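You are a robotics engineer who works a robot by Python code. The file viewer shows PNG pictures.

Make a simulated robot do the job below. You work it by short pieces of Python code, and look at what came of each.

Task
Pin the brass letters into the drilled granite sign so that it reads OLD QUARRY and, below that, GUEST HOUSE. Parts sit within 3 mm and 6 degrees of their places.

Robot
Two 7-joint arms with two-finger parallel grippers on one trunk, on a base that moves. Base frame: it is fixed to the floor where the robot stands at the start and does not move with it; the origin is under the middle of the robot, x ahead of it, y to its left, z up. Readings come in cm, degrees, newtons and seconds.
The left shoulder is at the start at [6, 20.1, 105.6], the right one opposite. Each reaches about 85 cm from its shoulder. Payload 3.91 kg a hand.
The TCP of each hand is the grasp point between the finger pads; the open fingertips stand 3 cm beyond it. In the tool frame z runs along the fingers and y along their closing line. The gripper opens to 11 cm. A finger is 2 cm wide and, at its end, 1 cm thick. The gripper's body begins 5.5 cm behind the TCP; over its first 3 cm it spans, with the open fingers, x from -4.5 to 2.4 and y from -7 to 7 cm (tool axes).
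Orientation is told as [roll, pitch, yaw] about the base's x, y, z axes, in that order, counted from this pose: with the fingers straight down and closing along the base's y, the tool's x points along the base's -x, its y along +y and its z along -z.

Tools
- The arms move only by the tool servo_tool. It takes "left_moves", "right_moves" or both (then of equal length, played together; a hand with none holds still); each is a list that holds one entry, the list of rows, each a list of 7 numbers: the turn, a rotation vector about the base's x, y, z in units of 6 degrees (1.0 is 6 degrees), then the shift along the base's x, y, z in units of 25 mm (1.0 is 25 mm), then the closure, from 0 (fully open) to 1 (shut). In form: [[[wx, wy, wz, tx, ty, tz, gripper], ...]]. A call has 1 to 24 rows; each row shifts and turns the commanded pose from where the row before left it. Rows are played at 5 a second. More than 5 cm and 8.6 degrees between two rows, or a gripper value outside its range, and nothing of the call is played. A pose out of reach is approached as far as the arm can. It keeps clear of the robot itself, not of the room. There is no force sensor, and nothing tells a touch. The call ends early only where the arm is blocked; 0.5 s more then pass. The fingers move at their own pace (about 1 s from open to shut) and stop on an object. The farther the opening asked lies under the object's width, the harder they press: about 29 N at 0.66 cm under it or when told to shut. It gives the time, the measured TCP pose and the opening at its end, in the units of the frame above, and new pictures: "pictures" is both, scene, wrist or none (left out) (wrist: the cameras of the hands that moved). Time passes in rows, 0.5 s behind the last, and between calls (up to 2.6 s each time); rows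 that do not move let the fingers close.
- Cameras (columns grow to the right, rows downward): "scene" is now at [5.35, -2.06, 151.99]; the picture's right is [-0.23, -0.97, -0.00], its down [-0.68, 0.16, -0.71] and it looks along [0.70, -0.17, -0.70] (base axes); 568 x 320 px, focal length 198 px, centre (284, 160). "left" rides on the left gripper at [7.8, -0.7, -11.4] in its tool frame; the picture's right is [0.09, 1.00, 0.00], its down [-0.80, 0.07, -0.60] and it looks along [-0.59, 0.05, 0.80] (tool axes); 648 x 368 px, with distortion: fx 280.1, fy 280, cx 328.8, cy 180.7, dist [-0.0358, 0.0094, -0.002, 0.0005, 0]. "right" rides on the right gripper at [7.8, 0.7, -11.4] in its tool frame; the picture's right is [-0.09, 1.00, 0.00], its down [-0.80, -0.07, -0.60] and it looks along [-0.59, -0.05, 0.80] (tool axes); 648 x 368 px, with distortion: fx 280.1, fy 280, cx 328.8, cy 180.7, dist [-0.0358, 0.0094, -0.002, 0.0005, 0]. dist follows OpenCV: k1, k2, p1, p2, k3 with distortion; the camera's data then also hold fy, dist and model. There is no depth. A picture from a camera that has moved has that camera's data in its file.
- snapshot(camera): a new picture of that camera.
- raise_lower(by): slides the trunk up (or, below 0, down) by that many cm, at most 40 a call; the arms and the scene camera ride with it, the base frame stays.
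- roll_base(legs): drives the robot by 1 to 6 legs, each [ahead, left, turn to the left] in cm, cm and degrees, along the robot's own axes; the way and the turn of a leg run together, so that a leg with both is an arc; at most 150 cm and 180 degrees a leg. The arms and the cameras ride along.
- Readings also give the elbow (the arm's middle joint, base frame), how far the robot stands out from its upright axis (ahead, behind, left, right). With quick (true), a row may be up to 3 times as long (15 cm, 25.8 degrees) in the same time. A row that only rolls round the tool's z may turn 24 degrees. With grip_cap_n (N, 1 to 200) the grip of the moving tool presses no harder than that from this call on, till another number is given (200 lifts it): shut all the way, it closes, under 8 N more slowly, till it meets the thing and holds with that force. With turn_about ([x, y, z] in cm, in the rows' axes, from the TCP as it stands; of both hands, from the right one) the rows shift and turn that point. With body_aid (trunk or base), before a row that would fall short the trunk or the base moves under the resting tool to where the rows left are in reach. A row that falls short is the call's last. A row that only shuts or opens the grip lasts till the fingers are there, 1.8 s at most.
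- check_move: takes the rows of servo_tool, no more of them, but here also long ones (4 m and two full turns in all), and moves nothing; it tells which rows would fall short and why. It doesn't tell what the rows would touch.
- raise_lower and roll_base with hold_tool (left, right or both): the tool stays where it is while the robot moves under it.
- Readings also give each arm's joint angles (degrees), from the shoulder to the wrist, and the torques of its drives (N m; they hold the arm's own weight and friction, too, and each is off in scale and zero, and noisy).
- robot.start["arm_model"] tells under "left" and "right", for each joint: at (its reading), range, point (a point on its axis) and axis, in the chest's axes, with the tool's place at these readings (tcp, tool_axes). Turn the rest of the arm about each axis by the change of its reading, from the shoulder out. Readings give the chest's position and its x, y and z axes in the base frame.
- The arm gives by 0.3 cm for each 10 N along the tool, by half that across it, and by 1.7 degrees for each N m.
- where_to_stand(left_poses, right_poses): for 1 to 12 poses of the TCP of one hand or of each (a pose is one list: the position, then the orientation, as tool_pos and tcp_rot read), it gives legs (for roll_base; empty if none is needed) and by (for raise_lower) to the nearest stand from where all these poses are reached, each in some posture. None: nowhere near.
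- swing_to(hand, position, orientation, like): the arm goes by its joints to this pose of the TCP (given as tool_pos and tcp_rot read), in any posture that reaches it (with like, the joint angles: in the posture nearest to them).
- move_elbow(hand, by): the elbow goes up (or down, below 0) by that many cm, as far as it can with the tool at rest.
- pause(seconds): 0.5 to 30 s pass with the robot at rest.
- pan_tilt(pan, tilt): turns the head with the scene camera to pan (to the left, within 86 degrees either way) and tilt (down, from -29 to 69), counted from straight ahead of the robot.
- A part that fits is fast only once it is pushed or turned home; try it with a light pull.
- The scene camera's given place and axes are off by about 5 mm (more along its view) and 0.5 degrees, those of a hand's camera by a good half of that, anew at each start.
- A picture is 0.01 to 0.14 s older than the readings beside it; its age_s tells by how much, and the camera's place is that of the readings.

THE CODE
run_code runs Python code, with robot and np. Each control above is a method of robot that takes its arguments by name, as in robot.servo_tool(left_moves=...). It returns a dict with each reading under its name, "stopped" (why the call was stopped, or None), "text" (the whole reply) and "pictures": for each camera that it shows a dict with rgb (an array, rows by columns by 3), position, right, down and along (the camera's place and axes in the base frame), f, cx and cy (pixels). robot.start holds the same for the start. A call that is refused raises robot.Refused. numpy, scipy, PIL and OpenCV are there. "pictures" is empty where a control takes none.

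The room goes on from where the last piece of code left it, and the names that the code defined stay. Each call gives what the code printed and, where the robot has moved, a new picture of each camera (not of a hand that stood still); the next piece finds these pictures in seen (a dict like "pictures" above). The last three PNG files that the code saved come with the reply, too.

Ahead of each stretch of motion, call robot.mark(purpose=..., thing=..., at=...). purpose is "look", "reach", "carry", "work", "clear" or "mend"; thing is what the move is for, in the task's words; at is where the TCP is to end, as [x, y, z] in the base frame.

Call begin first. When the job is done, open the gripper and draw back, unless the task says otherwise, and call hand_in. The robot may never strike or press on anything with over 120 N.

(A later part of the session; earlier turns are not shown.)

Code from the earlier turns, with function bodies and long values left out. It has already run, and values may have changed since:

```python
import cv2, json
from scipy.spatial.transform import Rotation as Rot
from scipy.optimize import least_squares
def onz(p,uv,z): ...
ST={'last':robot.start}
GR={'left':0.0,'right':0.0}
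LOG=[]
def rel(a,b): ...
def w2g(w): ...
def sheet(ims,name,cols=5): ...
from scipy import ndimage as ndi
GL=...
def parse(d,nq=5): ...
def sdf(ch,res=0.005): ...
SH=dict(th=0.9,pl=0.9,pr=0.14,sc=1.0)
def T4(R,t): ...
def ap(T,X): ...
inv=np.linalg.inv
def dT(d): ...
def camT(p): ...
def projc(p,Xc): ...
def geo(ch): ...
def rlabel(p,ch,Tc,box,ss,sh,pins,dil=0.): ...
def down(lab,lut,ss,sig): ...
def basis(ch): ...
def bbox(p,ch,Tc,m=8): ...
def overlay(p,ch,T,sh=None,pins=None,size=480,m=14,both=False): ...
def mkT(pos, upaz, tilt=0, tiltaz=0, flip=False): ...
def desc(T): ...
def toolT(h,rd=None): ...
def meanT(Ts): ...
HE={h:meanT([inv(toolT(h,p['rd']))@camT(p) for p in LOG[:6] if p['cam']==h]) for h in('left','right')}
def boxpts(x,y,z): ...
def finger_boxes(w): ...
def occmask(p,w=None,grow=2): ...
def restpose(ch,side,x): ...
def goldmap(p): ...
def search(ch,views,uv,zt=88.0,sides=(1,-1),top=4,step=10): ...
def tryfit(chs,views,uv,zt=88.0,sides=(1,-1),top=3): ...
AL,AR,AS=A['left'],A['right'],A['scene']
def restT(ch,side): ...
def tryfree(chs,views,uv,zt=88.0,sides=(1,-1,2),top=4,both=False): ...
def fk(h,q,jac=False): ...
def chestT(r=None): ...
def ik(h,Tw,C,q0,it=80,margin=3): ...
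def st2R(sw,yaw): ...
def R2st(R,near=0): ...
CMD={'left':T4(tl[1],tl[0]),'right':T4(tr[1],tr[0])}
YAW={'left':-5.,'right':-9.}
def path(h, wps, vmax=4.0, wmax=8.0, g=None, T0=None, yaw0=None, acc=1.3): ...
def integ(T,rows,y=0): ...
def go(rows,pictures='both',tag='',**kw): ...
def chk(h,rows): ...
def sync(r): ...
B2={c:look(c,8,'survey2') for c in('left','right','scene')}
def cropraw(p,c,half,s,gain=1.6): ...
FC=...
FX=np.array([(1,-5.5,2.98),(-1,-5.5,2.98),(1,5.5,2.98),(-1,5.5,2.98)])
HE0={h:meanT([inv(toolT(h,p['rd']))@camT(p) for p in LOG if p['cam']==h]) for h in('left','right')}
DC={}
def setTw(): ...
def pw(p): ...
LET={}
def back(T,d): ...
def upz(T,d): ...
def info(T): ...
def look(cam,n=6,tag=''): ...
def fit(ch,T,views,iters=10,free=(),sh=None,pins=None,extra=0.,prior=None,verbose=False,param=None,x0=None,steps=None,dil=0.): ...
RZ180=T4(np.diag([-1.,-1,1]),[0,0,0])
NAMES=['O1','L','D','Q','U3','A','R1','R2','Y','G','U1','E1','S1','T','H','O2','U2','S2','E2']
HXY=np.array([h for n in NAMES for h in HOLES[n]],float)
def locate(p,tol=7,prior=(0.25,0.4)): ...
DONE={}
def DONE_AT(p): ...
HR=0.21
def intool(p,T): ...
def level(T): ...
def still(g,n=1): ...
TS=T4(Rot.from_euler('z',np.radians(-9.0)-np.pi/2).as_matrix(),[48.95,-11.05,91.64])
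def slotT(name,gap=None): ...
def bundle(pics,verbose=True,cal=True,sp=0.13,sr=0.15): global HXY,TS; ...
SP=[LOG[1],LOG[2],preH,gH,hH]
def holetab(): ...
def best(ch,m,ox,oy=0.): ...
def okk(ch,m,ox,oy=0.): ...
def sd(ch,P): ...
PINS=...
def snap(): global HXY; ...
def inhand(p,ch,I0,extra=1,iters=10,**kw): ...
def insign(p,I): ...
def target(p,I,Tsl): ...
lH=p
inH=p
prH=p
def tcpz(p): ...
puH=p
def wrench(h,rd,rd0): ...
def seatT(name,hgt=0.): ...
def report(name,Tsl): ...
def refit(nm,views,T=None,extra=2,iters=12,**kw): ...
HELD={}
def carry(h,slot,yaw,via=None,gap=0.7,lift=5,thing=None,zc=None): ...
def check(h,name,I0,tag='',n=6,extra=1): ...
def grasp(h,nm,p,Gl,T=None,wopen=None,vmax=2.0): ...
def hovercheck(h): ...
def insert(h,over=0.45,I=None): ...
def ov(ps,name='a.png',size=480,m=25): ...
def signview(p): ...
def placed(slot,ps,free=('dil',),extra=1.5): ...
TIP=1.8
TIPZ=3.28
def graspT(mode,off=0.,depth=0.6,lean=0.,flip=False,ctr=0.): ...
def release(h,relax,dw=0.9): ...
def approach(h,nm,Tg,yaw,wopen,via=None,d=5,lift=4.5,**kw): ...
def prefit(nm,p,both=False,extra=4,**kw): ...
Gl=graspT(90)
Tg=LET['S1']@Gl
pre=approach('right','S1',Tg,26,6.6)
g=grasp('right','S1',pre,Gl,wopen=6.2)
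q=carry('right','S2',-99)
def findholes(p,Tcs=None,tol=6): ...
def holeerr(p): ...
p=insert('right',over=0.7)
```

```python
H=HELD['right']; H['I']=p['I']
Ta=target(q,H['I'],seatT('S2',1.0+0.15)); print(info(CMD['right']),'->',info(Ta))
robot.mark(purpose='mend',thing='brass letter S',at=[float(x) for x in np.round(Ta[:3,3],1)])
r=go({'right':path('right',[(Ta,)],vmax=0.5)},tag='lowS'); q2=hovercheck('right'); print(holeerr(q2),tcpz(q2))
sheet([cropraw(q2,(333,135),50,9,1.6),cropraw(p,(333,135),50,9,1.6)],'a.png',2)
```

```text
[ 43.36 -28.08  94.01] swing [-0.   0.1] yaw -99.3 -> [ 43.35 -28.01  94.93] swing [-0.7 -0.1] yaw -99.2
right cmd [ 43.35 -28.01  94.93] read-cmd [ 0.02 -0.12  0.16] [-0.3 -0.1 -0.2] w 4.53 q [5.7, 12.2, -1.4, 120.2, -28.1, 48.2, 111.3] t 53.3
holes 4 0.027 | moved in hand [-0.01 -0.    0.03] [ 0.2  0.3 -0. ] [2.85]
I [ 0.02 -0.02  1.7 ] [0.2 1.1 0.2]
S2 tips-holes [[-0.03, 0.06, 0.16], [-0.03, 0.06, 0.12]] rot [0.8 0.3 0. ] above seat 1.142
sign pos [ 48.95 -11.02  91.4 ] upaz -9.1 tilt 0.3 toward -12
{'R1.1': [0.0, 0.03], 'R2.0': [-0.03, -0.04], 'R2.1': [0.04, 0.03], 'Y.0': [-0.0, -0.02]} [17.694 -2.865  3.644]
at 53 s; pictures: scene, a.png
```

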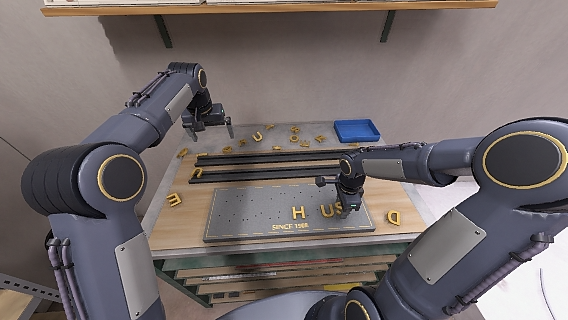

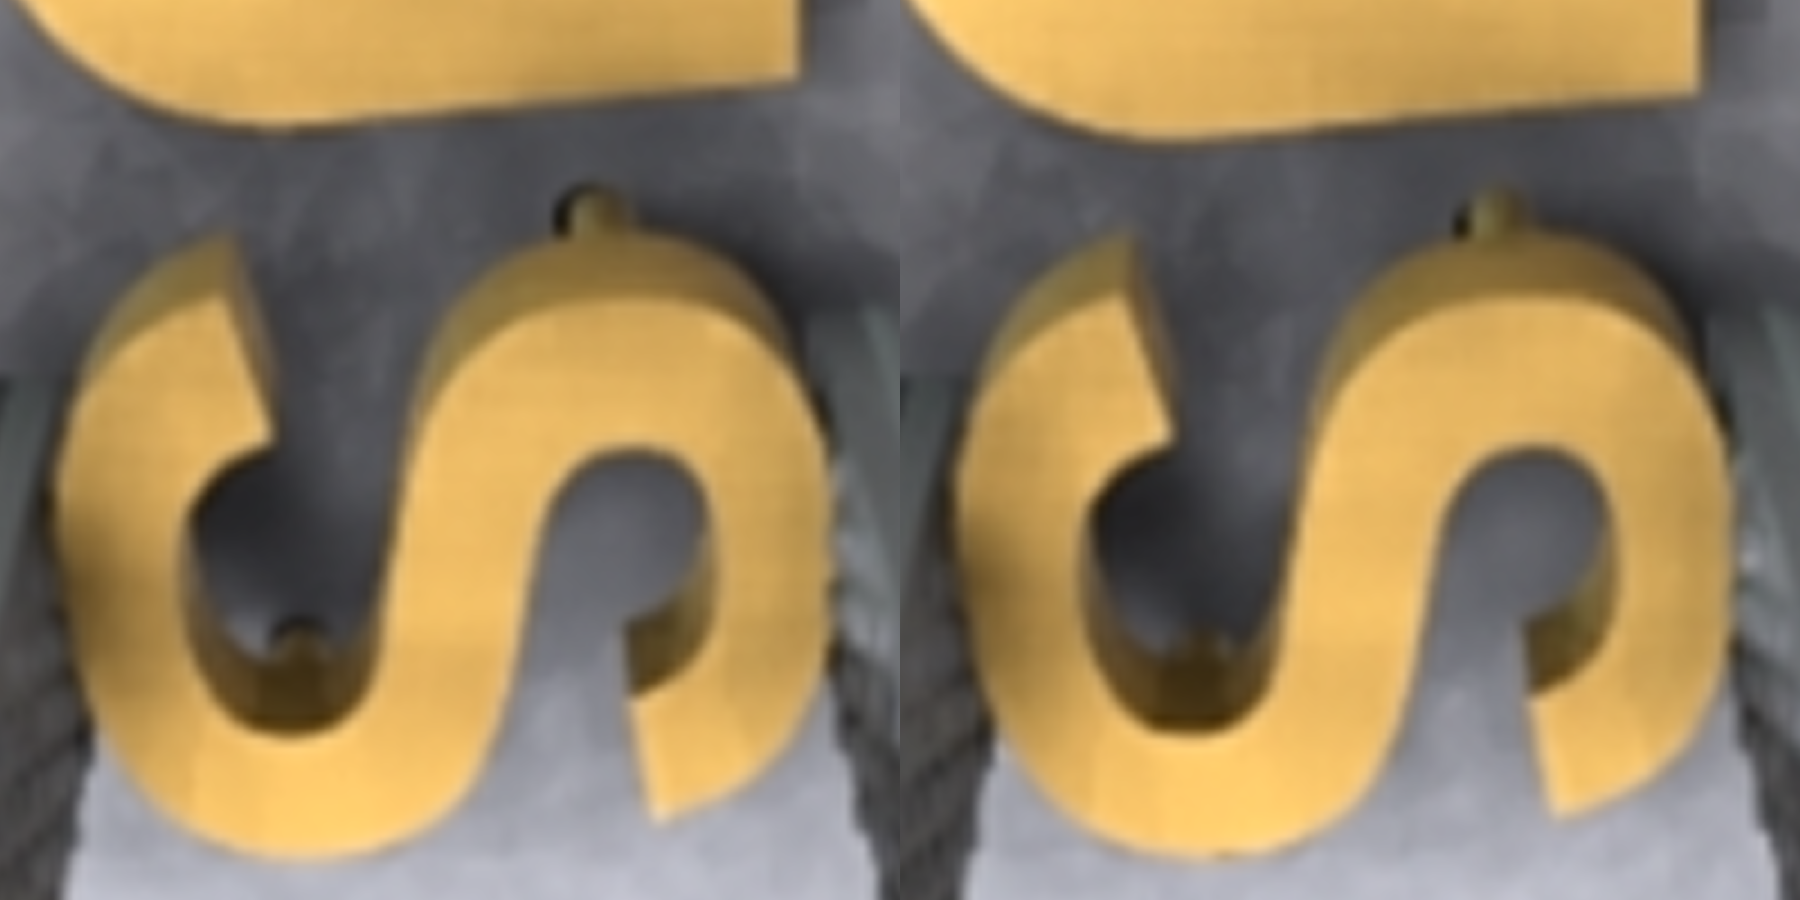

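```python
BORD=np.array([-26.5,26.5,-9.15,9.1])   # u left, u right, v bottom, v top
def bpts():
    o=[]
    for k in range(4):
        for t in (np.arange(-8,8.1,0.8) if k<2 else np.arange(-25.6,25.7,0.8)): o.append((k,t))
    return np.array(o)
BP=bpts()
def bX(kt,B=None):
    B=BORD if B is None else B; k=kt[:,0].astype(int); t=kt[:,1]
    return np.c_[np.where(k<2,B[k],t),np.where(k<2,t,B[k]),np.zeros(len(k))]
def findborder(p,Tcs,tol=5):
    I=np.asarray(p['rgb'],np.float32); ye=(I[...,0]+I[...,1])/2-I[...,2]; lu=I.mean(2); H,W=ye.shape
    X=bX(BP); Xc=ap(Tcs,X); d=np.where(BP[:,:1]<2,[[0,1,0]],[[1,0,0]]); nn=d[:,[1,0,2]]
    good=(Xc[:,2]>3)&(np.hypot(Xc[:,0],Xc[:,1])<1.4*Xc[:,2])&(np.linalg.norm(Xc,axis=1)<60); out=[]
    for i in np.nonzero(good)[0]:
        uv,ut,un=projc(p,ap(Tcs,[X[i],X[i]+.05*d[i],X[i]+.1*nn[i]])); t=(ut-uv)/np.linalg.norm(ut-uv); n=np.array([-t[1],t[0]]); hw=abs((un-uv)@n)
        if hw<0.55: continue
        L=hw+2.6+tol; s=np.arange(-L,L,0.25); P=uv+s[:,None,None]*n+np.array([-2,-1,0,1,2])[None,:,None]*t
        if P[...,0].min()<1 or P[...,1].min()<1 or P[...,0].max()>W-2 or P[...,1].max()>H-2: continue
        if p['occ'][P[...,1].round().astype(int),P[...,0].round().astype(int)].any(): continue
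        pr=ndi.map_coordinates(ye+0.7*lu,[P[...,1],P[...,0]],order=1).mean(1); py=ndi.map_coordinates(ye,[P[...,1],P[...,0]],order=1).mean(1)
        k=int(round((hw+2.2)*4)); c=np.arange(k,len(s)-k); sc=pr[c]-np.maximum(pr[c-k],pr[c+k]); j=c[sc.argmax()]
        if sc.max()<22 or abs(pr[j-k]-pr[j+k])>0.25*sc.max() or max(py[j-k],py[j+k])>0.35*py[j]: continue
        seg=pr[j-k:j+k+1]-np.linspace(pr[j-k],pr[j+k],2*k+1); w=np.clip(seg-0.25*seg.max(),0,None); off=(w*s[j-k:j+k+1]).sum()/w.sum()
        out.append((*BP[i],*(uv+off*n),*n))
    return np.array(out).reshape(-1,6)
def lg(T): return np.r_[T[:3,3],cv2.Rodrigues(T[:3,:3])[0].ravel()]
def sres(p,Tc,Hh=None,B=None):
    Hh=HXY if Hh is None else Hh; o=[]; ks=sorted(p['hs'])
    if ks: o.append(((projc(p,ap(Tc,np.c_[Hh[ks],np.zeros(len(ks))]))-np.array([p['hs'][k][:2] for k in ks]))/np.array([0.06+0.01*p['hs'][k][4] for k in ks])[:,None]).ravel())
    b=p['bs']
    if len(b): o.append(((projc(p,ap(Tc,bX(b[:,:2],B)))-b[:,2:4])*b[:,4:]).sum(1)/0.25)
    return np.concatenate(o) if o else np.zeros(0)
def locate(p,tol=7,prior=(0.2,0.15),border=True):
    T0=inv(p['Tw'])@TS; Tc=T0
    for it in range(3):
        p['hs']=findholes(p,Tc,tol if it==0 else 2) if it!=1 else p['hs']
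        p['bs']=findborder(p,Tc,(6,2.5,1.5)[it]) if border else np.zeros((0,6))
        if len(p['hs'])*2+len(p['bs'])/4<4: return None
        s=least_squares(lambda d:np.r_[sres(p,dT(d)@T0),d[:3]/prior[0],d[3:]/np.radians(prior[1])],lg(Tc@inv(T0)),loss='soft_l1' if it==2 else 'cauchy',f_scale=(12,4,2)[it],x_scale=[1,1,1,.05,.05,.05]); Tc=dT(s.x)@T0
    p['Tcs']=Tc; p['hrms']=float(np.sqrt(np.mean(s.fun[:-6]**2))); p['hcov']=inv(s.jac.T@s.jac)
    return Tc
vals=[[],[],[],[]]
for p_ in SP+[prH,lH]:
    b=findborder(p_,p_['Tcs'],9)
    if len(b):
        X=onz(pw(signview(p_)),b[:,2:4],0)
        print(p_['id'],[(k,int((b[:,0]==k).sum()),np.round(np.median(X[b[:,0]==k,k//2]),3),np.round(np.std(X[b[:,0]==k,k//2]),3)) for k in range(4) if (b[:,0]==k).any()])
```

```text
1 [(1, 21, np.float64(26.588), np.float64(0.01)), (2, 60, np.float64(-8.984), np.float64(0.01))]
2 [(0, 2, np.float64(-26.397), np.float64(0.015)), (1, 9, np.float64(26.604), np.float64(0.006)), (2, 58, np.float64(-8.987), np.float64(0.011))]
15 [(3, 9, np.float64(9.19), np.float64(0.002))]
18 [(3, 13, np.float64(9.198), np.float64(0.005))]
21 [(2, 23, np.float64(-9.002), np.float64(0.008))]
52 [(1, 14, np.float64(26.604), np.float64(0.003)), (2, 11, np.float64(-8.984), np.float64(0.002)), (3, 9, np.float64(9.207), np.float64(0.006))]
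64 [(2, 11, np.float64(-8.974), np.float64(0.005)), (3, 15, np.float64(9.181), np.float64(0.004))]
70 [(2, 10, np.float64(-8.952), np.float64(0.003)), (3, 13, np.float64(9.207), np.float64(0.002))]
30 [(2, 19, np.float64(-9.004), np.float64(0.006))]
24 [(2, 22, np.float64(-9.005), np.float64(0.009))]
at 53 s; pictures: none, as the robot has not moved
```

```python
from scipy.sparse import lil_matrix
BORD=np.array([-26.4,26.6,-8.99,9.2])
def bundle(pics,verbose=True,sp=0.08,sr=0.08):
    global HXY,TS,BORD
    pics=[p for p in pics if 'Tcs' in p and len(p['hs'])>=3]; n=len(pics); H0=HXY.copy(); B0=BORD.copy(); ng=19+2+4+1
    def unpack(x):
        d=np.c_[x[:19],np.r_[[x[19]]*9,[x[20]]*10]].repeat(2,0); sc=1+x[25]
        return (H0+d)*sc,(B0+x[21:25])*sc,TS@dT(x[ng:ng+6]),{'left':DC['left']@dT(x[ng+6:ng+12]),'right':DC['right']@dT(x[ng+12:ng+18])},x[ng+18:].reshape(n,6)
    def glob(x):
        Hh,B,Ts,dc,dd=unpack(x); o=[x[:25]/0.3,[x[:19].mean()*1000,(x[19]+x[20])*500,x[25]/0.003]]
        for h in dc:
            e=lg(dc[h]); o.append(np.r_[e[:3]/0.3,e[3:]/np.radians(0.3)]); o.append(((projc(B2[h],ap(inv(HE0[h]@dc[h]),FX*[0.95,1,1]+[0,0,FZ-2.98]))-FC[h])/0.4).ravel())
        return np.concatenate(o)
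    def one(p,d,Hh,B,Ts,dc):
        Tc=dT(d)@p['Tcs']; e=lg(inv(camT(p)@dc[p['cam']])@Ts@inv(Tc)); return np.r_[sres(p,Tc,Hh,B),e[:3]/sp,e[3:]/np.radians(sr)]
    def res(x):
        Hh,B,Ts,dc,dd=unpack(x); return np.concatenate([glob(x)]+[one(p,d,Hh,B,Ts,dc) for p,d in zip(pics,dd)])
    x=np.zeros(ng+18+6*n); Hh,B,Ts,dc,dd=unpack(x); sz=[len(glob(x))]+[len(one(p,d,Hh,B,Ts,dc)) for p,d in zip(pics,dd)]; cs=np.cumsum([0]+sz); G=ng+18
    for it in range(5):
        r0=res(x); J=np.zeros((len(r0),len(x)))
        for k in range(G): y=x.copy(); y[k]+=1e-5; J[:,k]=(res(y)-r0)/1e-5
        for k in range(6):
            y=x.copy(); y[G+k::6]+=1e-5; dr=(res(y)-r0)/1e-5
            for i in range(n): J[cs[i+1]:cs[i+2],G+6*i+k]=dr[cs[i+1]:cs[i+2]]
        w=1/np.sqrt(1+(r0/2.5)**2); w[:sz[0]]=1; x-=np.linalg.solve((J*w[:,None]).T@J+1e-6*np.eye(len(x)),(J*w[:,None]).T@r0)
    Hh,B,Ts,dc,dd=unpack(x); HXY=Hh; TS=Ts; BORD=B
    for h in dc: DC[h]=dc[h]; HE[h]=HE0[h]@DC[h]
    setTw(); E=[]
    for p,d in zip(pics,dd):
        p['Tcs']=dT(d)@p['Tcs']; e=lg(p['Tw']@p['Tcs']@inv(TS)@T4(np.eye(3),p['Tw'][:3,3])); E.append(np.r_[e[:3]-p['Tw'][:3,3],np.degrees(e[3:])])
        if verbose: print(p['id'],p['cam'],len(p['hs']),len(p['bs']),np.round(np.sqrt(np.mean(sres(p,p['Tcs'])**2)),2),np.round(E[-1],2))
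    print(desc(TS),'scale',round(x[25],4),np.round(BORD,3),np.round(x[:21],2),{h:(np.round(lg(dc[h])[:3],2),np.round(np.degrees(lg(dc[h])[3:]),2)) for h in dc},'sd',np.round(np.std(E,0),3))
FZ=2.98
prS=p
SP+=[lH,prH,puH,pre if False else inH]
for p_ in SP: locate(p_)
bundle(SP,False)
for p_ in SP: locate(p_)
bundle(SP)
for p_,I0 in ((q,H['Is'][1]),(prS,H['I']),(q2,H['I'])):
    locate(p_); I,f=inhand(p_,'S',I0); print(np.round(I[:3,3],3),np.round(rel(inv(H['Gl'])[:3,:3],I[:3,:3]),1),tcpz(p_),np.round(np.sqrt(np.diag(p_['hcov'])),4)); report('S2',insign(p_,I)); p_['fit']=f; p_['I']=I
def pinview(p,slot,I,s=12,half=16,gain=1.7):
    k=NAMES.index(slot); Tcl=inv(HE[p['cam']])@I; o=[]; th=np.linspace(0,2*np.pi,25); cc=np.c_[np.cos(th),np.sin(th),0*th]
    for j in range(2):
        hole=projc(p,ap(p['Tcs'],np.r_[HXY[2*k+j],0]+cc*HR)); tip=projc(p,ap(Tcl,np.r_[PINS[slot[0]][j],-TIP]+cc*.15)); c=np.round(tip.mean(0)).astype(int)
        im=cropraw(p,c,half,s,gain); raw=im.copy()
        for P,col in((hole,(0,255,0)),(tip,(255,0,255))): cv2.polylines(im,[np.round(((P-c+half)*s)*16).astype(np.int32)],True,col,1,cv2.LINE_AA,4)
        o+=[raw,im]
    return o
sheet(pinview(q,'S2',q['I'])+pinview(prS,'S2',prS['I'])+pinview(q2,'S2',q2['I']),'a.png',4)
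```

```text
pos [ 48.94 -10.99  91.45] upaz -9.1 tilt 0.1 toward -21 scale -0.001 [-26.363  26.587  -8.986   9.193] [ 0.    0.01 -0.01 -0.01 -0.02 -0.    0.01  0.01  0.02  0.01  0.01 -0.
 -0.01 -0.01 -0.   -0.01 -0.    0.    0.01  0.   -0.  ] {'left': (array([0.08, 0.15, 0.18]), array([-0.21, -0.33,  0.08])), 'right': (array([-0.2 ,  0.05,  0.  ]), array([-0.11, -0.13, -0.08]))} sd [0.072 0.048 0.052 0.046 0.037 0.043]
1 right 32 81 0.43 [-0.   -0.02 -0.01 -0.03  0.02  0.07]
2 left 31 66 0.73 [ 0.08 -0.06  0.07 -0.01 -0.01  0.03]
15 right 13 12 0.53 [ 0.03 -0.06  0.05 -0.07 -0.04 -0.02]
18 right 4 8 0.3 [ 0.11 -0.04 -0.05 -0.02 -0.03 -0.03]
21 right 18 52 0.41 [ 0.01  0.01 -0.01 -0.02 -0.    0.02]
52 right 10 41 0.29 [ 0.03  0.02  0.06  0.02 -0.06  0.06]
64 right 6 26 0.27 [-0.1   0.09  0.08  0.01 -0.05 -0.12]
70 right 4 24 0.19 [ 0.02 -0.04 -0.06  0.02  0.   -0.04]
24 right 11 22 0.27 [-0.13  0.08 -0.02 -0.04  0.08 -0.03]
30 right 14 20 0.35 [-0.08  0.01 -0.06  0.   -0.01 -0.  ]
37 right 14 21 0.33 [-0.06 -0.04  0.01  0.11 -0.04  0.  ]
27 right 15 20 0.42 [ 0.08  0.05 -0.07 -0.02  0.03  0.05]
pos [ 48.94 -10.99  91.45] upaz -9.1 tilt 0.1 toward -18 scale -0.0003 [-26.346  26.582  -8.986   9.191] [-0. -0. -0. -0.  0. -0. -0.  0.  0. -0. -0. -0. -0. -0.  0.  0.  0.  0.
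  0.  0. -0.] {'left': (array([0.08, 0.16, 0.18]), array([-0.21, -0.34,  0.07])), 'right': (array([-0.2 ,  0.05,  0.  ]), array([-0.11, -0.13, -0.08]))} sd [0.072 0.049 0.052 0.043 0.039 0.049]
[ 0.081 -0.013  2.641] [-0.4  0.2 -0.4] [17.748 -2.991  5.366] [0.0532 0.0477 0.0383 0.0022 0.0022 0.0014]
S2 tips-holes [[0.01, -0.14, 0.9], [0.02, -0.15, 0.95]] rot [-0.2 -0.6  0. ] above seat 1.925
[ 0.04  -0.009  1.68 ] [ 0.1  1.  -0.2] [17.723 -2.878  3.544] [0.0488 0.0444 0.0279 0.002  0.0021 0.002 ]
S2 tips-holes [[-0.03, 0.02, 0.08], [-0.04, 0.01, 0.05]] rot [-0.   0.6 -0.1] above seat 1.064
[ 0.027 -0.01   1.689] [-0.2  1.  -0.2] [17.726 -2.845  3.604] [0.0234 0.0351 0.0185 0.0018 0.0012 0.0012]
S2 tips-holes [[0.01, 0.08, 0.13], [0.01, 0.07, 0.1]] rot [ 0.6  0.2 -0.1] above seat 1.115
at 53 s; pictures: a.png
```

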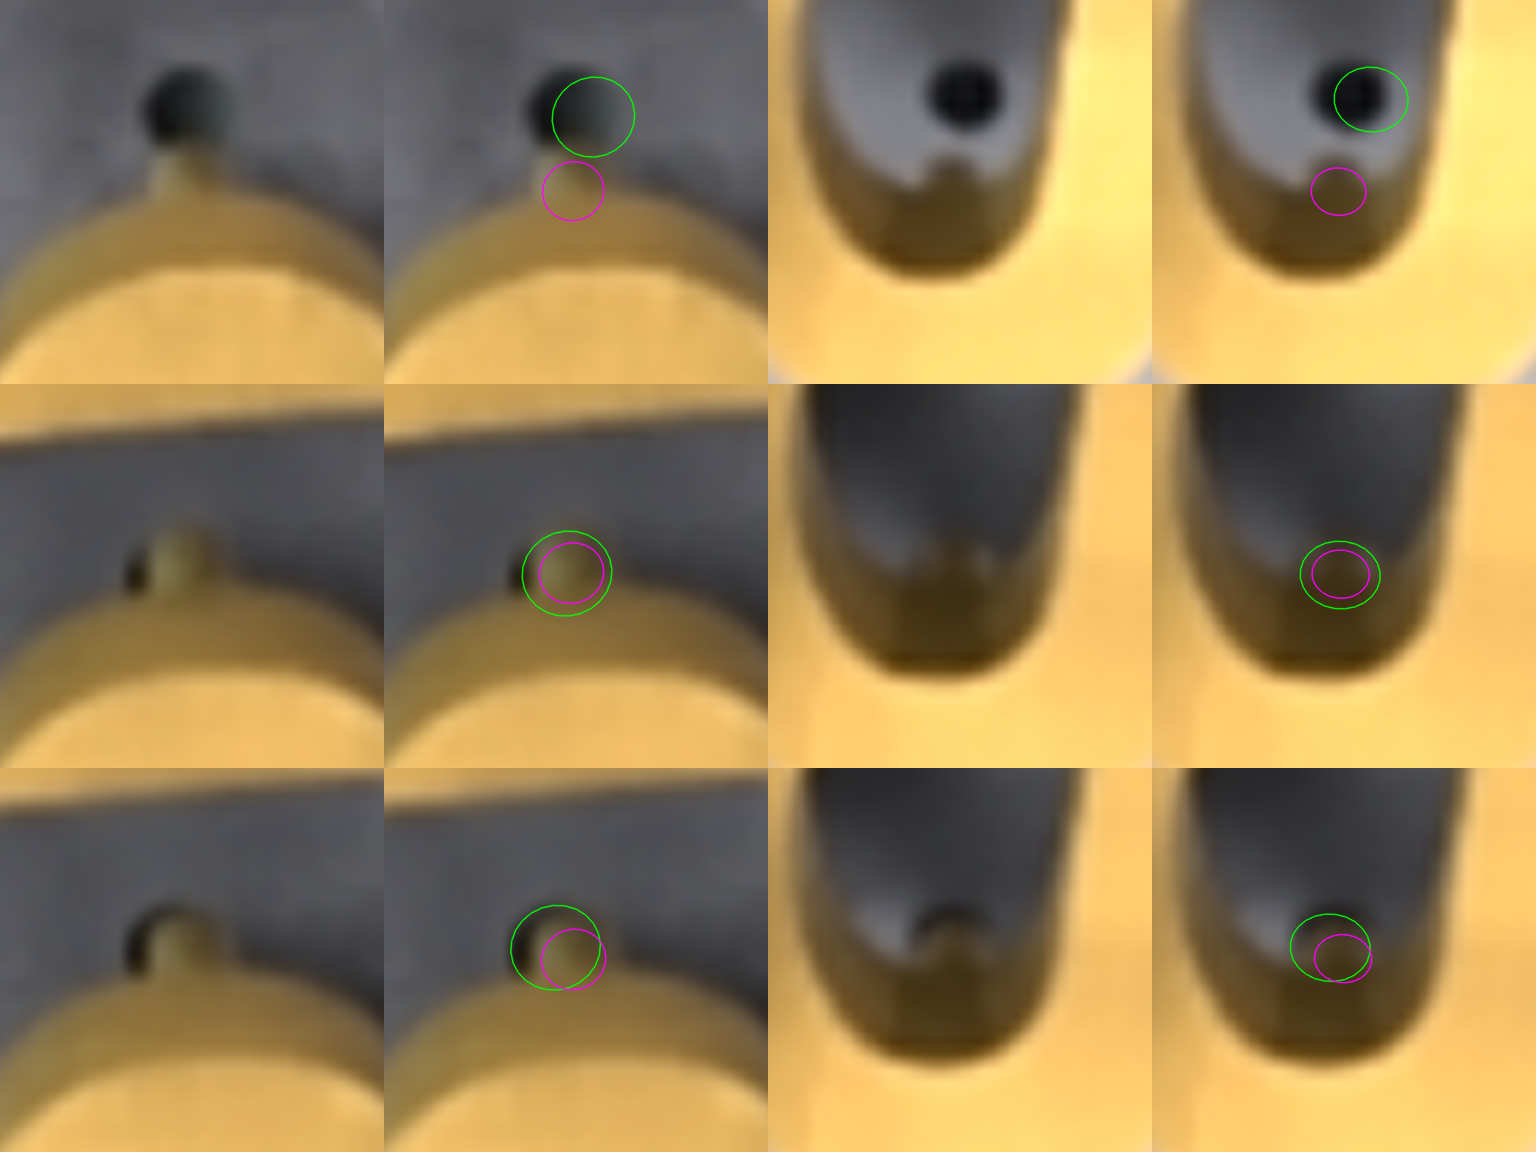

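```python
def gn(fun,x,scale,nr,iters=12):
    for it in range(iters):
        r0=fun(x); J=np.array([(fun(x+1e-6*e)-r0)/1e-6 for e in np.eye(len(x))]).T
        w=1/(1+(r0/scale)**2); w[len(r0)-nr:]=1; Hh=(J*w[:,None]).T@J; d=np.linalg.solve(Hh,(J*w[:,None]).T@r0); x=x-d
        if abs(d).max()<1e-5: break
    return x,fun(x),inv(Hh)
def locate(p,tol=7,prior=(0.12,0.1),border=True):
    T0=inv(p['Tw'])@TS; Tc=T0; x=np.zeros(6)
    for it in range(3):
        p['hs']=findholes(p,Tc,tol if it==0 else 2)
        p['bs']=findborder(p,Tc,(6,2.5,1.5)[it]) if border else np.zeros((0,6))
        if len(p['hs'])*2+len(p['bs'])/4<4: return None
        for sc in ((60,15,6),(8,4),(4,3))[it]:
            x,rs,cov=gn(lambda d:np.r_[sres(p,dT(d)@T0),d[:3]/prior[0],d[3:]/np.radians(prior[1])],x,sc,6)
        Tc=dT(x)@T0
    p['Tcs']=Tc; p['hrms']=float(np.sqrt(np.mean(rs[:-6]**2))); p['hcov']=cov
    return Tc
for p_ in (q,prS,q2):
    locate(p_); print(len(p_['hs']),len(p_['bs']),round(p_['hrms'],2),tcpz(p_),np.round(np.sqrt(np.diag(p_['hcov'])),4),holeerr(p_)); report('S2',insign(p_,p_['I']))
for p_ in (pre,g,q,prS,q2):
    f=fit('S',p_['fit']['T'] if p_ in(pre,g) else p_['Tw']@inv(HE['right'])@p_['I'],[p_],10,free=('dil','pl','pr')) if False else None
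for p_ in (q,prS,q2):
    f=fit('S',p_['Tw']@inv(HE['right'])@p_['I'],[p_],12,free=('dil','pl','pr','th')); print(f['sh'],f['cost'],np.round(intool(p_,f['T'])[:3,3],3),np.round(f['sd'][6:],3))
sheet(pinview(q,'S2',q['I'])+pinview(prS,'S2',prS['I'])+pinview(q2,'S2',q2['I']),'a.png',4)
```

```text
6 26 0.75 [17.823 -2.87   5.29 ] [0.0177 0.0179 0.0088 0.0009 0.0008 0.0005] {'R2.0': [-0.03, -0.05], 'R2.1': [-0.02, 0.03], 'Y.0': [0.02, -0.07], 'Y.1': [-0.04, 0.07], 'S2.0': [0.44, 0.02], 'E2.1': [0.01, -0.01]}
S2 tips-holes [[0.09, -0.03, 0.83], [0.1, -0.03, 0.87]] rot [-0.3 -0.6  0.1] above seat 1.848
4 23 0.19 [17.675 -2.839  3.552] [0.0166 0.0186 0.0094 0.0011 0.0008 0.0008] {'R1.1': [0.02, 0.0], 'R2.0': [-0.03, -0.01], 'R2.1': [0.05, 0.03], 'Y.0': [0.01, -0.02]}
S2 tips-holes [[-0.08, 0.05, 0.09], [-0.08, 0.05, 0.06]] rot [-0.1  0.6 -0.1] above seat 1.072
4 24 0.19 [17.693 -2.864  3.665] [0.0168 0.0185 0.0095 0.0011 0.0008 0.0008] {'R1.1': [0.02, -0.02], 'R2.0': [-0.05, 0.01], 'R2.1': [0.06, 0.01], 'Y.0': [0.01, 0.02]}
S2 tips-holes [[-0.02, 0.06, 0.19], [-0.02, 0.05, 0.16]] rot [ 0.6  0.1 -0. ] above seat 1.176
{'th': 0.8261, 'pl': 0.9462, 'pr': 0.1764, 'sc': 1.0} [3.15] [ 0.073 -0.013  2.655] [0.001 0.066 0.022 0.014]
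{'th': 0.8273, 'pl': 0.9807, 'pr': 0.1561, 'sc': 1.0} [2.8] [ 0.036 -0.009  1.683] [0.001 0.065 0.02  0.014]
{'th': 0.8199, 'pl': 0.971, 'pr': 0.169, 'sc': 1.0} [2.82] [ 0.03  -0.011  1.682] [0.001 0.056 0.02  0.014]
at 53 s; pictures: a.png
```

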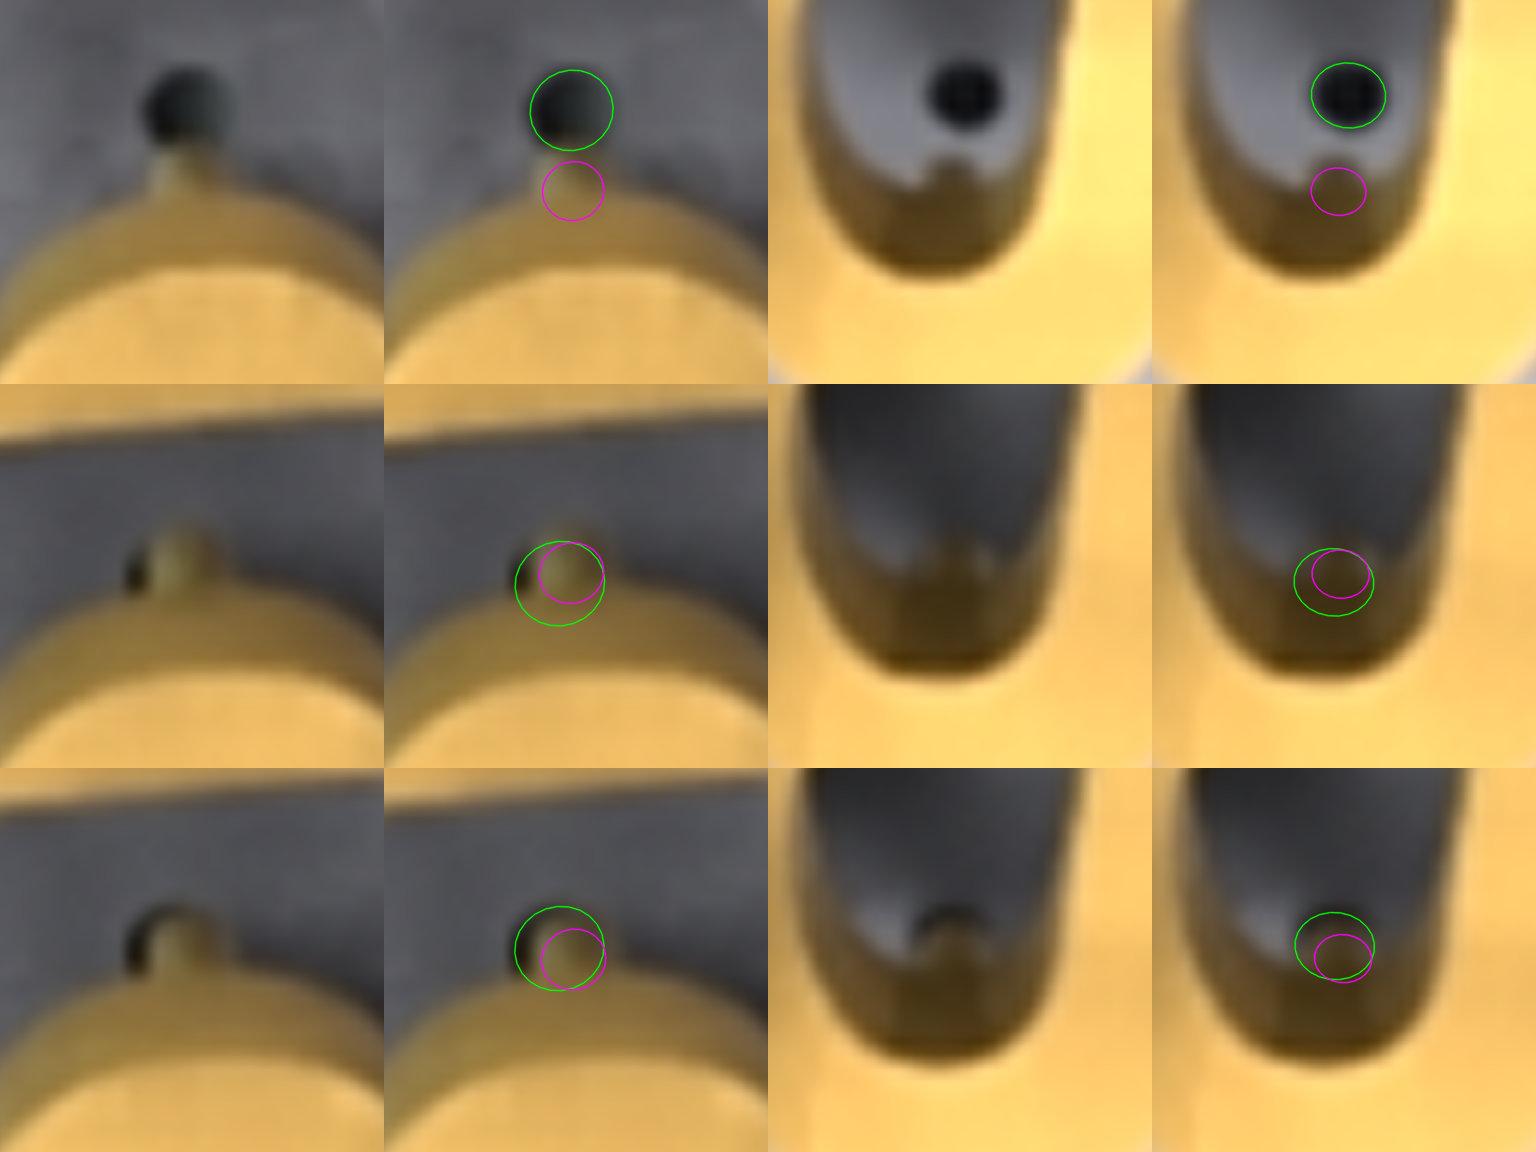

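```python
SH.update(pr=0.165,pl=1.0); TIP=1.8
H['I']=meanT([prS['I'],q2['I']]); H['p']=q2
def shiftcmd(h,q,du,dv,dz,rz=0.,about=None):
    # commanded pose after a shift in the sign's axes, counted from picture q
    S_=q['cmd']@HE[h]@q['Tcs']; c=np.zeros(3) if about is None else np.array(about)
    Rz=Rot.from_euler('z',rz,degrees=True).as_matrix()
    return S_@T4(Rz,c-Rz@c+[du,dv,dz])@inv(S_)@q['cmd']
Ta=shiftcmd('right',q2,0.0,-0.055,-0.03); Tb=shiftcmd('right',q2,0.0,-0.055,-0.36)
robot.mark(purpose='work',thing='brass letter S',at=[float(x) for x in np.round(Tb[:3,3],1)])
r=go({'right':path('right',[(Ta,)],vmax=0.3)+path('right',[(Tb,)],vmax=0.15,T0=Ta)},tag='inS'); p=check('right','S2',H['I']); print(tcpz(p),wrench('right',p['rd'],q2['rd'])[0])
sheet(pinview(p,'S2',p['I']),'a.png',4)
```

```text
right cmd [ 43.3  -28.    94.57] read-cmd [-0.2  -0.06  0.32] [-0.5 -0.1 -0.2] w 4.53 q [5.6, 12.4, -1.5, 120.5, -28.6, 47.7, 111.8] t 54.6
holes 5 0.219 | moved in hand [ 0.001 -0.001  0.006] [0.2 0.1 0. ] cost [2.77]
S2 tips-holes [[0.01, -0.01, -0.02], [0.01, -0.02, -0.04]] rot [ 0.5 -0.  -0.1] above seat 0.971
S2 tips-holes [[0.01, -0.01, -0.01], [0.01, -0.02, -0.04]] rot [ 0.7  0.1 -0.1] above seat 0.977
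[17.726 -2.932  3.456] [ 1.4 -2.2  4.6]
at 55 s; pictures: scene, a.png
```

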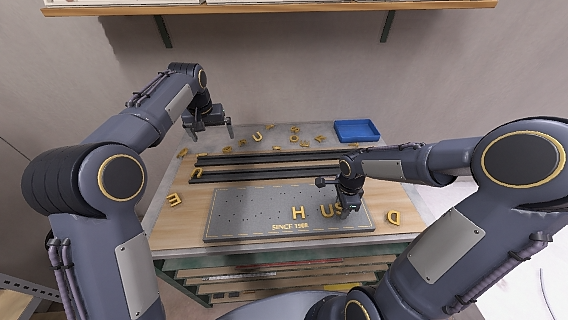

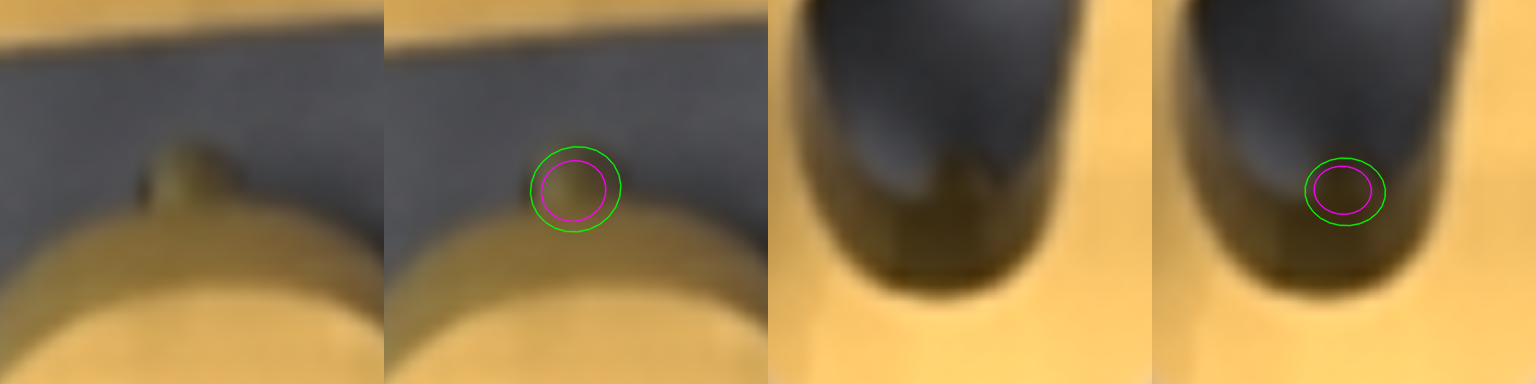

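```python
def wiggle(h,r=0.07,dz=0.,n=8,c=(0,0),az0=0.,g=None):
    # small horizontal circle in sign axes, ending at its centre
    g=GR[h] if g is None else g; Rs=TS[:3,:3]; P=[np.zeros(3)]
    for i in range(n): a=np.radians(az0)+2*np.pi*i/(n-1); P.append(np.array([c[0]+r*np.cos(a),c[1]+r*np.sin(a),dz*(i+1)/(n+1)]))
    P.append(np.array([c[0],c[1],dz]))
    return [[0,0,0]+list(Rs@(b-a)/2.5)+[g] for a,b in zip(P,P[1:])]
r=go({'right':wiggle('right',0.07,-0.03,7,(0.02,0))},tag='wigS'); p=check('right','S2',H['I']); print(tcpz(p),wrench('right',p['rd'],q2['rd'])[0])
sheet(pinview(p,'S2',p['I']),'a.png',4)
```

```text
right cmd [ 43.29 -28.02  94.54] read-cmd [-0.27 -0.13  0.25] [-0.5  0.  -0.3] w 4.53 q [5.7, 12.5, -1.6, 120.5, -28.5, 47.7, 111.7] t 56.3
holes 5 0.208 | moved in hand [-0.001 -0.001  0.009] [ 0.2 -0.   0. ] cost [2.78]
S2 tips-holes [[0.05, -0.05, -0.09], [0.05, -0.05, -0.1]] rot [ 0.3 -0.1 -0. ] above seat 0.905
S2 tips-holes [[0.05, -0.04, -0.08], [0.05, -0.04, -0.09]] rot [ 0.6 -0.1 -0. ] above seat 0.914
[17.759 -2.956  3.389] [-1.8 -2.3  3.4]
at 56 s; pictures: scene, a.png
```

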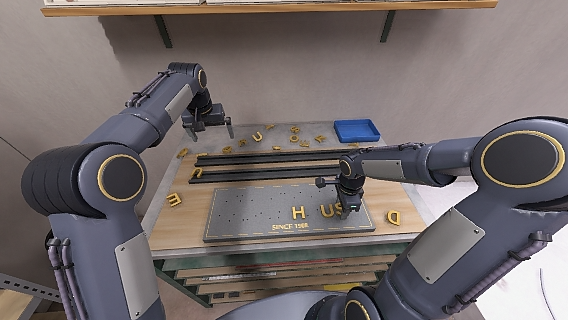

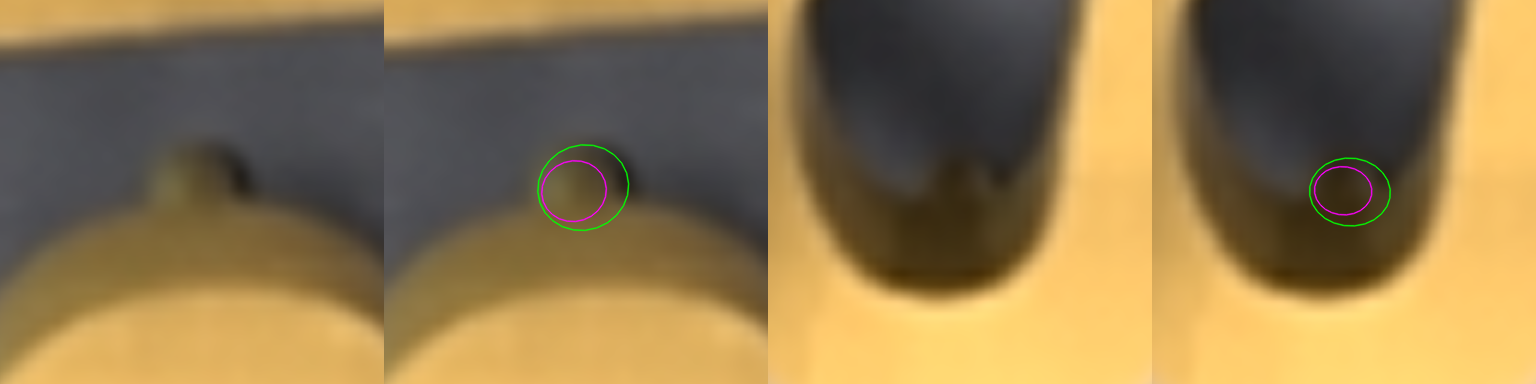

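```python
Tb=shiftcmd('right',p,-0.02,0.03,-0.2)
r=go({'right':path('right',[(Tb,)],vmax=0.15)},tag='inS2'); p=check('right','S2',H['I']); print(tcpz(p),wrench('right',p['rd'],q2['rd'])[0])
sheet(pinview(p,'S2',p['I']),'a.png',4)
```

```text
right cmd [ 43.33 -28.01  94.34] read-cmd [-0.03 -0.19  0.37] [-0.5  0.  -0.1] w 4.53 q [5.8, 12.7, -1.6, 120.5, -28.5, 47.5, 111.5] t 57.0
holes 5 0.333 | moved in hand [-0.005 -0.     0.014] [ 0.2 -0.1 -0. ] cost [2.81]
S2 tips-holes [[0.05, -0.04, -0.23], [0.06, -0.04, -0.24]] rot [0.3 0.  0.1] above seat 0.761
S2 tips-holes [[0.05, -0.03, -0.22], [0.06, -0.04, -0.23]] rot [ 0.5 -0.1  0. ] above seat 0.775
[17.771 -2.945  3.246] [-1.6 -2.   3.7]
at 57 s; pictures: scene, a.png
```

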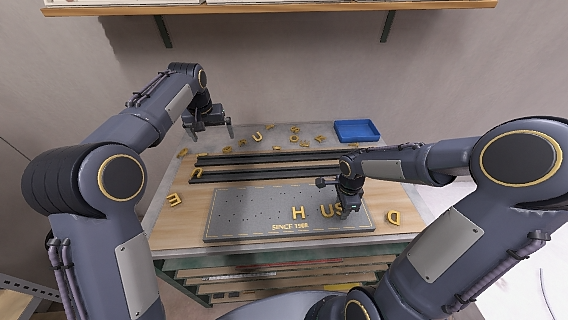

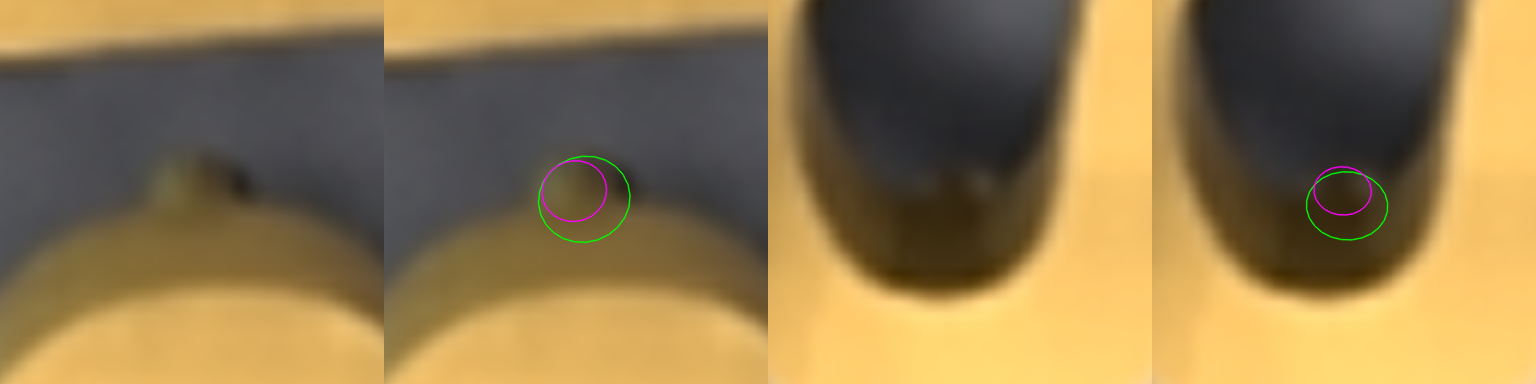

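```python
r=go({'right':still(w2g(5.2))+still(w2g(5.2),1)},tag='dropS'); p=look('right',6,'dropS'); locate(p); print(tcpz(p))
for hgt in (0,0.4,0.76):
    f=fit('S',seatT('S2',hgt),[signview(p)],12,extra=2,free=('dil',)); d=inv(seatT('S2'))@f['T']; print(np.round(d[:3,3],3),np.round(Rot.from_matrix(d[:3,:3]).as_rotvec(degrees=True),1),f['cost'])
sheet([overlay(signview(p),'S',f['T'],size=600,both=True,m=25)],'a.png')
```

```text
right cmd [ 43.33 -28.01  94.34] read-cmd [-0.11 -0.04  0.43] [ 0.2  0.3 -0. ] w 5.25 q [6.2, 12.8, -1.5, 120.3, -27.7, 47.5, 110.6] t 58.0
[17.678 -2.984  3.23 ]
[0.107 0.002 0.046] [-0.1  0.  -0.3] [2.93]
[0.11  0.002 0.039] [-0.  -0.  -0.3] [2.95]
[0.107 0.002 0.046] [-0.1  0.1 -0.2] [2.92]
at 58 s; pictures: scene, right, a.png
```

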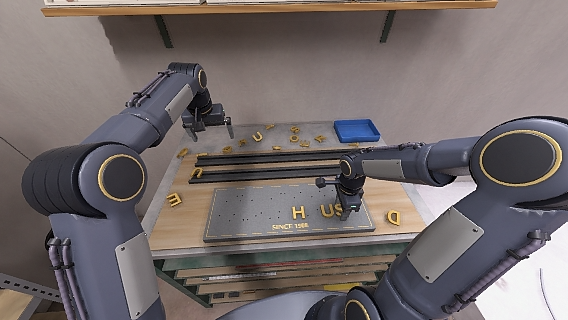

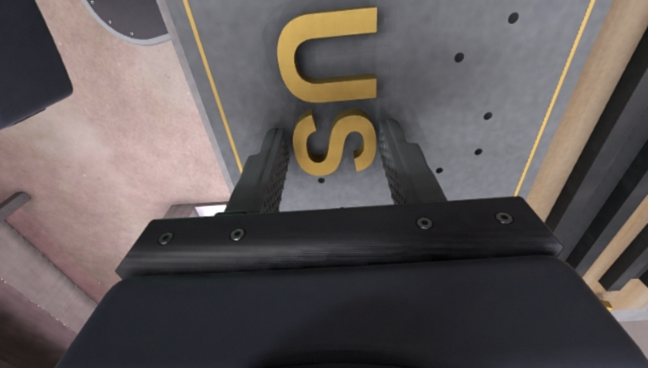

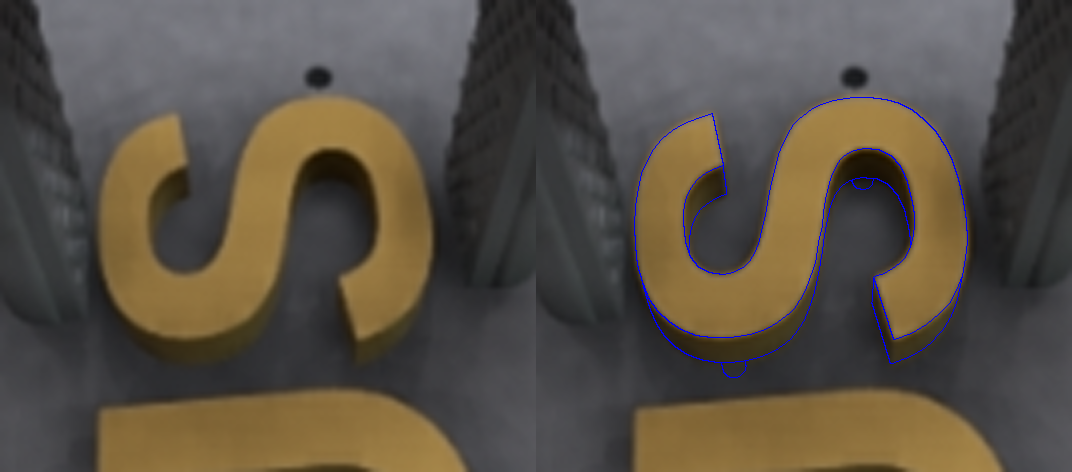

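```python
dropS=p
ADV=dict(O=1593,L=1251,D=1479,Q=1593,U=1479,A=1479,R=1479,Y=1366,G=1593,E=1366,S=1366,T=1251,H=1479); s_=4.5/1409
BB={c:(parse(GL[c])[0][:,0].min(),parse(GL[c])[0][:,0].max()) for c in GL}
C=np.array([seatT(n)[0,3] for n in NAMES]); c0=(BORD[0]+BORD[1])/2
for i in range(18):
    if i==8: print('--'); continue
    a,b=NAMES[i][0],NAMES[i+1][0]
    ink=C[i+1]-C[i]-(BB[a][1]-BB[a][0]+BB[b][1]-BB[b][0])/2*s_
    trk=(C[i+1]-sum(BB[b])/2*s_)-(C[i]-sum(BB[a])/2*s_)-ADV[a]*s_
    print(a,b,'ink gap %.3f tracking %.3f'%(ink,trk))
for i,j in((0,8),(9,18)):
    a,b=NAMES[i][0],NAMES[j][0]; print('ink centre',(C[i]-(BB[a][1]-BB[a][0])/2*s_+C[j]+(BB[b][1]-BB[b][0])/2*s_)/2-c0,'adv centre',(C[i]-sum(BB[a])/2*s_+C[j]-sum(BB[b])/2*s_+ADV[b]*s_)/2-c0)
print('row v',seatT('O1')[1,3]-(BORD[2]+BORD[3])/2,seatT('G')[1,3]-(BORD[2]+BORD[3])/2)
```

```text
O L ink gap 0.698 tracking -0.014
L D ink gap 0.681 tracking 0.042
D Q ink gap 2.803 tracking 2.261
Q U ink gap 0.704 tracking 0.036
U A ink gap 0.619 tracking 0.057
A R ink gap 0.771 tracking 0.161
R R ink gap 0.693 tracking 0.121
R Y ink gap 0.689 tracking 0.443
--
G U ink gap 0.690 tracking -0.108
U E ink gap 0.694 tracking -0.143
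E S ink gap 0.600 tracking 0.156
S T ink gap 0.791 tracking 0.462
T H ink gap 2.784 tracking 2.277
H O ink gap 0.706 tracking -0.003
O U ink gap 0.687 tracking 0.019
U S ink gap 0.600 tracking 0.013
S E ink gap 0.787 tracking 0.094
ink centre -0.007231594208493064 adv centre -0.08867233232062954
ink centre -0.008337323775424732 adv centre -0.014724832646964892
row v 4.587437787633239 -3.000231540131411
at 58 s; pictures: none, as the robot has not moved
```

```python
PINS['S']=np.array([(-1.5,1.1),(1.5,-1.1)]); PINS['A']=np.array([(-0.7,1.1),(1.4,-1.1)])
DONE['S2']=len(LOG)
LET['D']=refit('D',[LOG[1]])['T']; LET['U2']=refit('U2',[AL,B2['left']])['T']; LET['E1']=refit('E1',[AL])['T']; LET['L']=refit('L',[AR,B2['right']],extra=3)['T']
GlD=graspT(90,off=0.7,flip=True); TgD=LET['D']@GlD; print('D',info(TgD))
GlU=graspT(0,off=0.3,flip=False); TgU=level(LET['U2'])@GlU; print('U',info(TgU))
def iktest(h,Ts,yaws,C=None,q0=None):
    # follow the poses from the present posture
    C=chestT() if C is None else C; qq=np.array(ST['last'][h+'_joint angles'] if q0 is None else q0,float); T0=C@fk(h,qq); y0=R2st(T0[:3,:3],YAW[h])[1]
    for T,y in zip(Ts,yaws):
        for Ti in integ(T0,path(h,[(T,y)],T0=T0,yaw0=y0,vmax=4.5))[0][1::2]+[T]: qq,e,pt=ik(h,Ti,C,qq,30)
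        print('  ',info(T),np.round(qq),'err %.2f'%e); T0=T; y0=R2st(T[:3,:3],y)[1]
    return qq
iktest('right',[TgD,TS@seatT('D')@GlD],[-120,81]); iktest('left',[TgU,TS@seatT('U1')@GlU],[-20,-189])
rr=path('right',[(upz(CMD['right'],5),),(back(TgD,5),-120,w2g(6.6))]); rl=path('left',[(back(TgU,5),-20,w2g(6.2))])
print(chk('right',rr),chk('left',rl),len(rr),len(rl))
```

```text
D pos [ 37.28 -44.9   91.3 ] upaz 148.8 tilt 16.7 toward -166 [4.28]
U2 pos [73.7 21.6 91.3] upaz 159.9 tilt 1.5 toward 39 [4.39 3.68]
E1 pos [62.32 29.58 90.03] upaz -154.2 tilt 19.9 toward -129 [2.98]
L pos [ 65.81 -58.04  90.55] upaz -101.1 tilt 16.6 toward 158 [5.55 4.63]
D [ 36.2  -45.69  93.73] swing [  4.  -16.2] yaw -119.9
U [73.42 21.7  93.98] swing [0. 0.] yaw -20.0
   [ 36.2  -45.69  93.73] swing [  4.  -16.2] yaw -119.9 [ 37.   5. -16. 119.   9.  34.  58.] err 0.00
   [55.43 -0.13 94.93] swing [0.  0.1] yaw 80.9 [ -8.  51.  30.  85. -44.  68. -26.] err 0.00
   [73.42 21.7  93.98] swing [0. 0.] yaw -20.0 [ -5.  63. -10.  40. -11.  78. -18.] err 0.01
   [49.04  6.05 94.94] swing [0.  0.1] yaw 170.9 [  -7.   37.   24.  104.  -39.   58. -136.] err 0.02
every row is in reach every row is in reach 9 8
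at 58 s; pictures: scene
```

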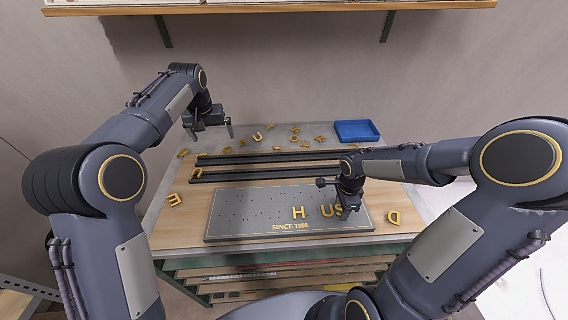

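```python
robot.mark(purpose='reach',thing='brass letters U and D',at=[73.4,21.7,94.0])
r=go({'right':rr,'left':rl},tag='preUD')
preD=look('right',6,'preD'); preU=look('left',6,'preU2')
prefit('D',preD); prefit('U2',preU); ov([preD,preU])
```

```text
right cmd [ 34.8  -46.03  98.52] read-cmd [-0.11  0.04  0.2 ] [-0.1 -0.1 -0.3] w 6.65 q [25.2, -4.3, -26.6, 117.4, 2.0, 43.7, 63.9] t 60.9
left cmd [73.42 21.7  98.98] read-cmd [-0.01 -0.04 -0.08] [ 0.1 -0.3 -0.1] w 6.19 q [-6.3, 59.7, -10.3, 37.0, -11.3, 83.8, -17.7] t 60.9
D pos [ 37.52 -45.15  90.68] upaz 149.3 tilt 19.2 toward -176 [2.3]
U2 pos [73.96 21.7  91.08] upaz 159.7 tilt 1.6 toward 65 [3.04]
at 61 s; pictures: scene, right, left, a.png
```

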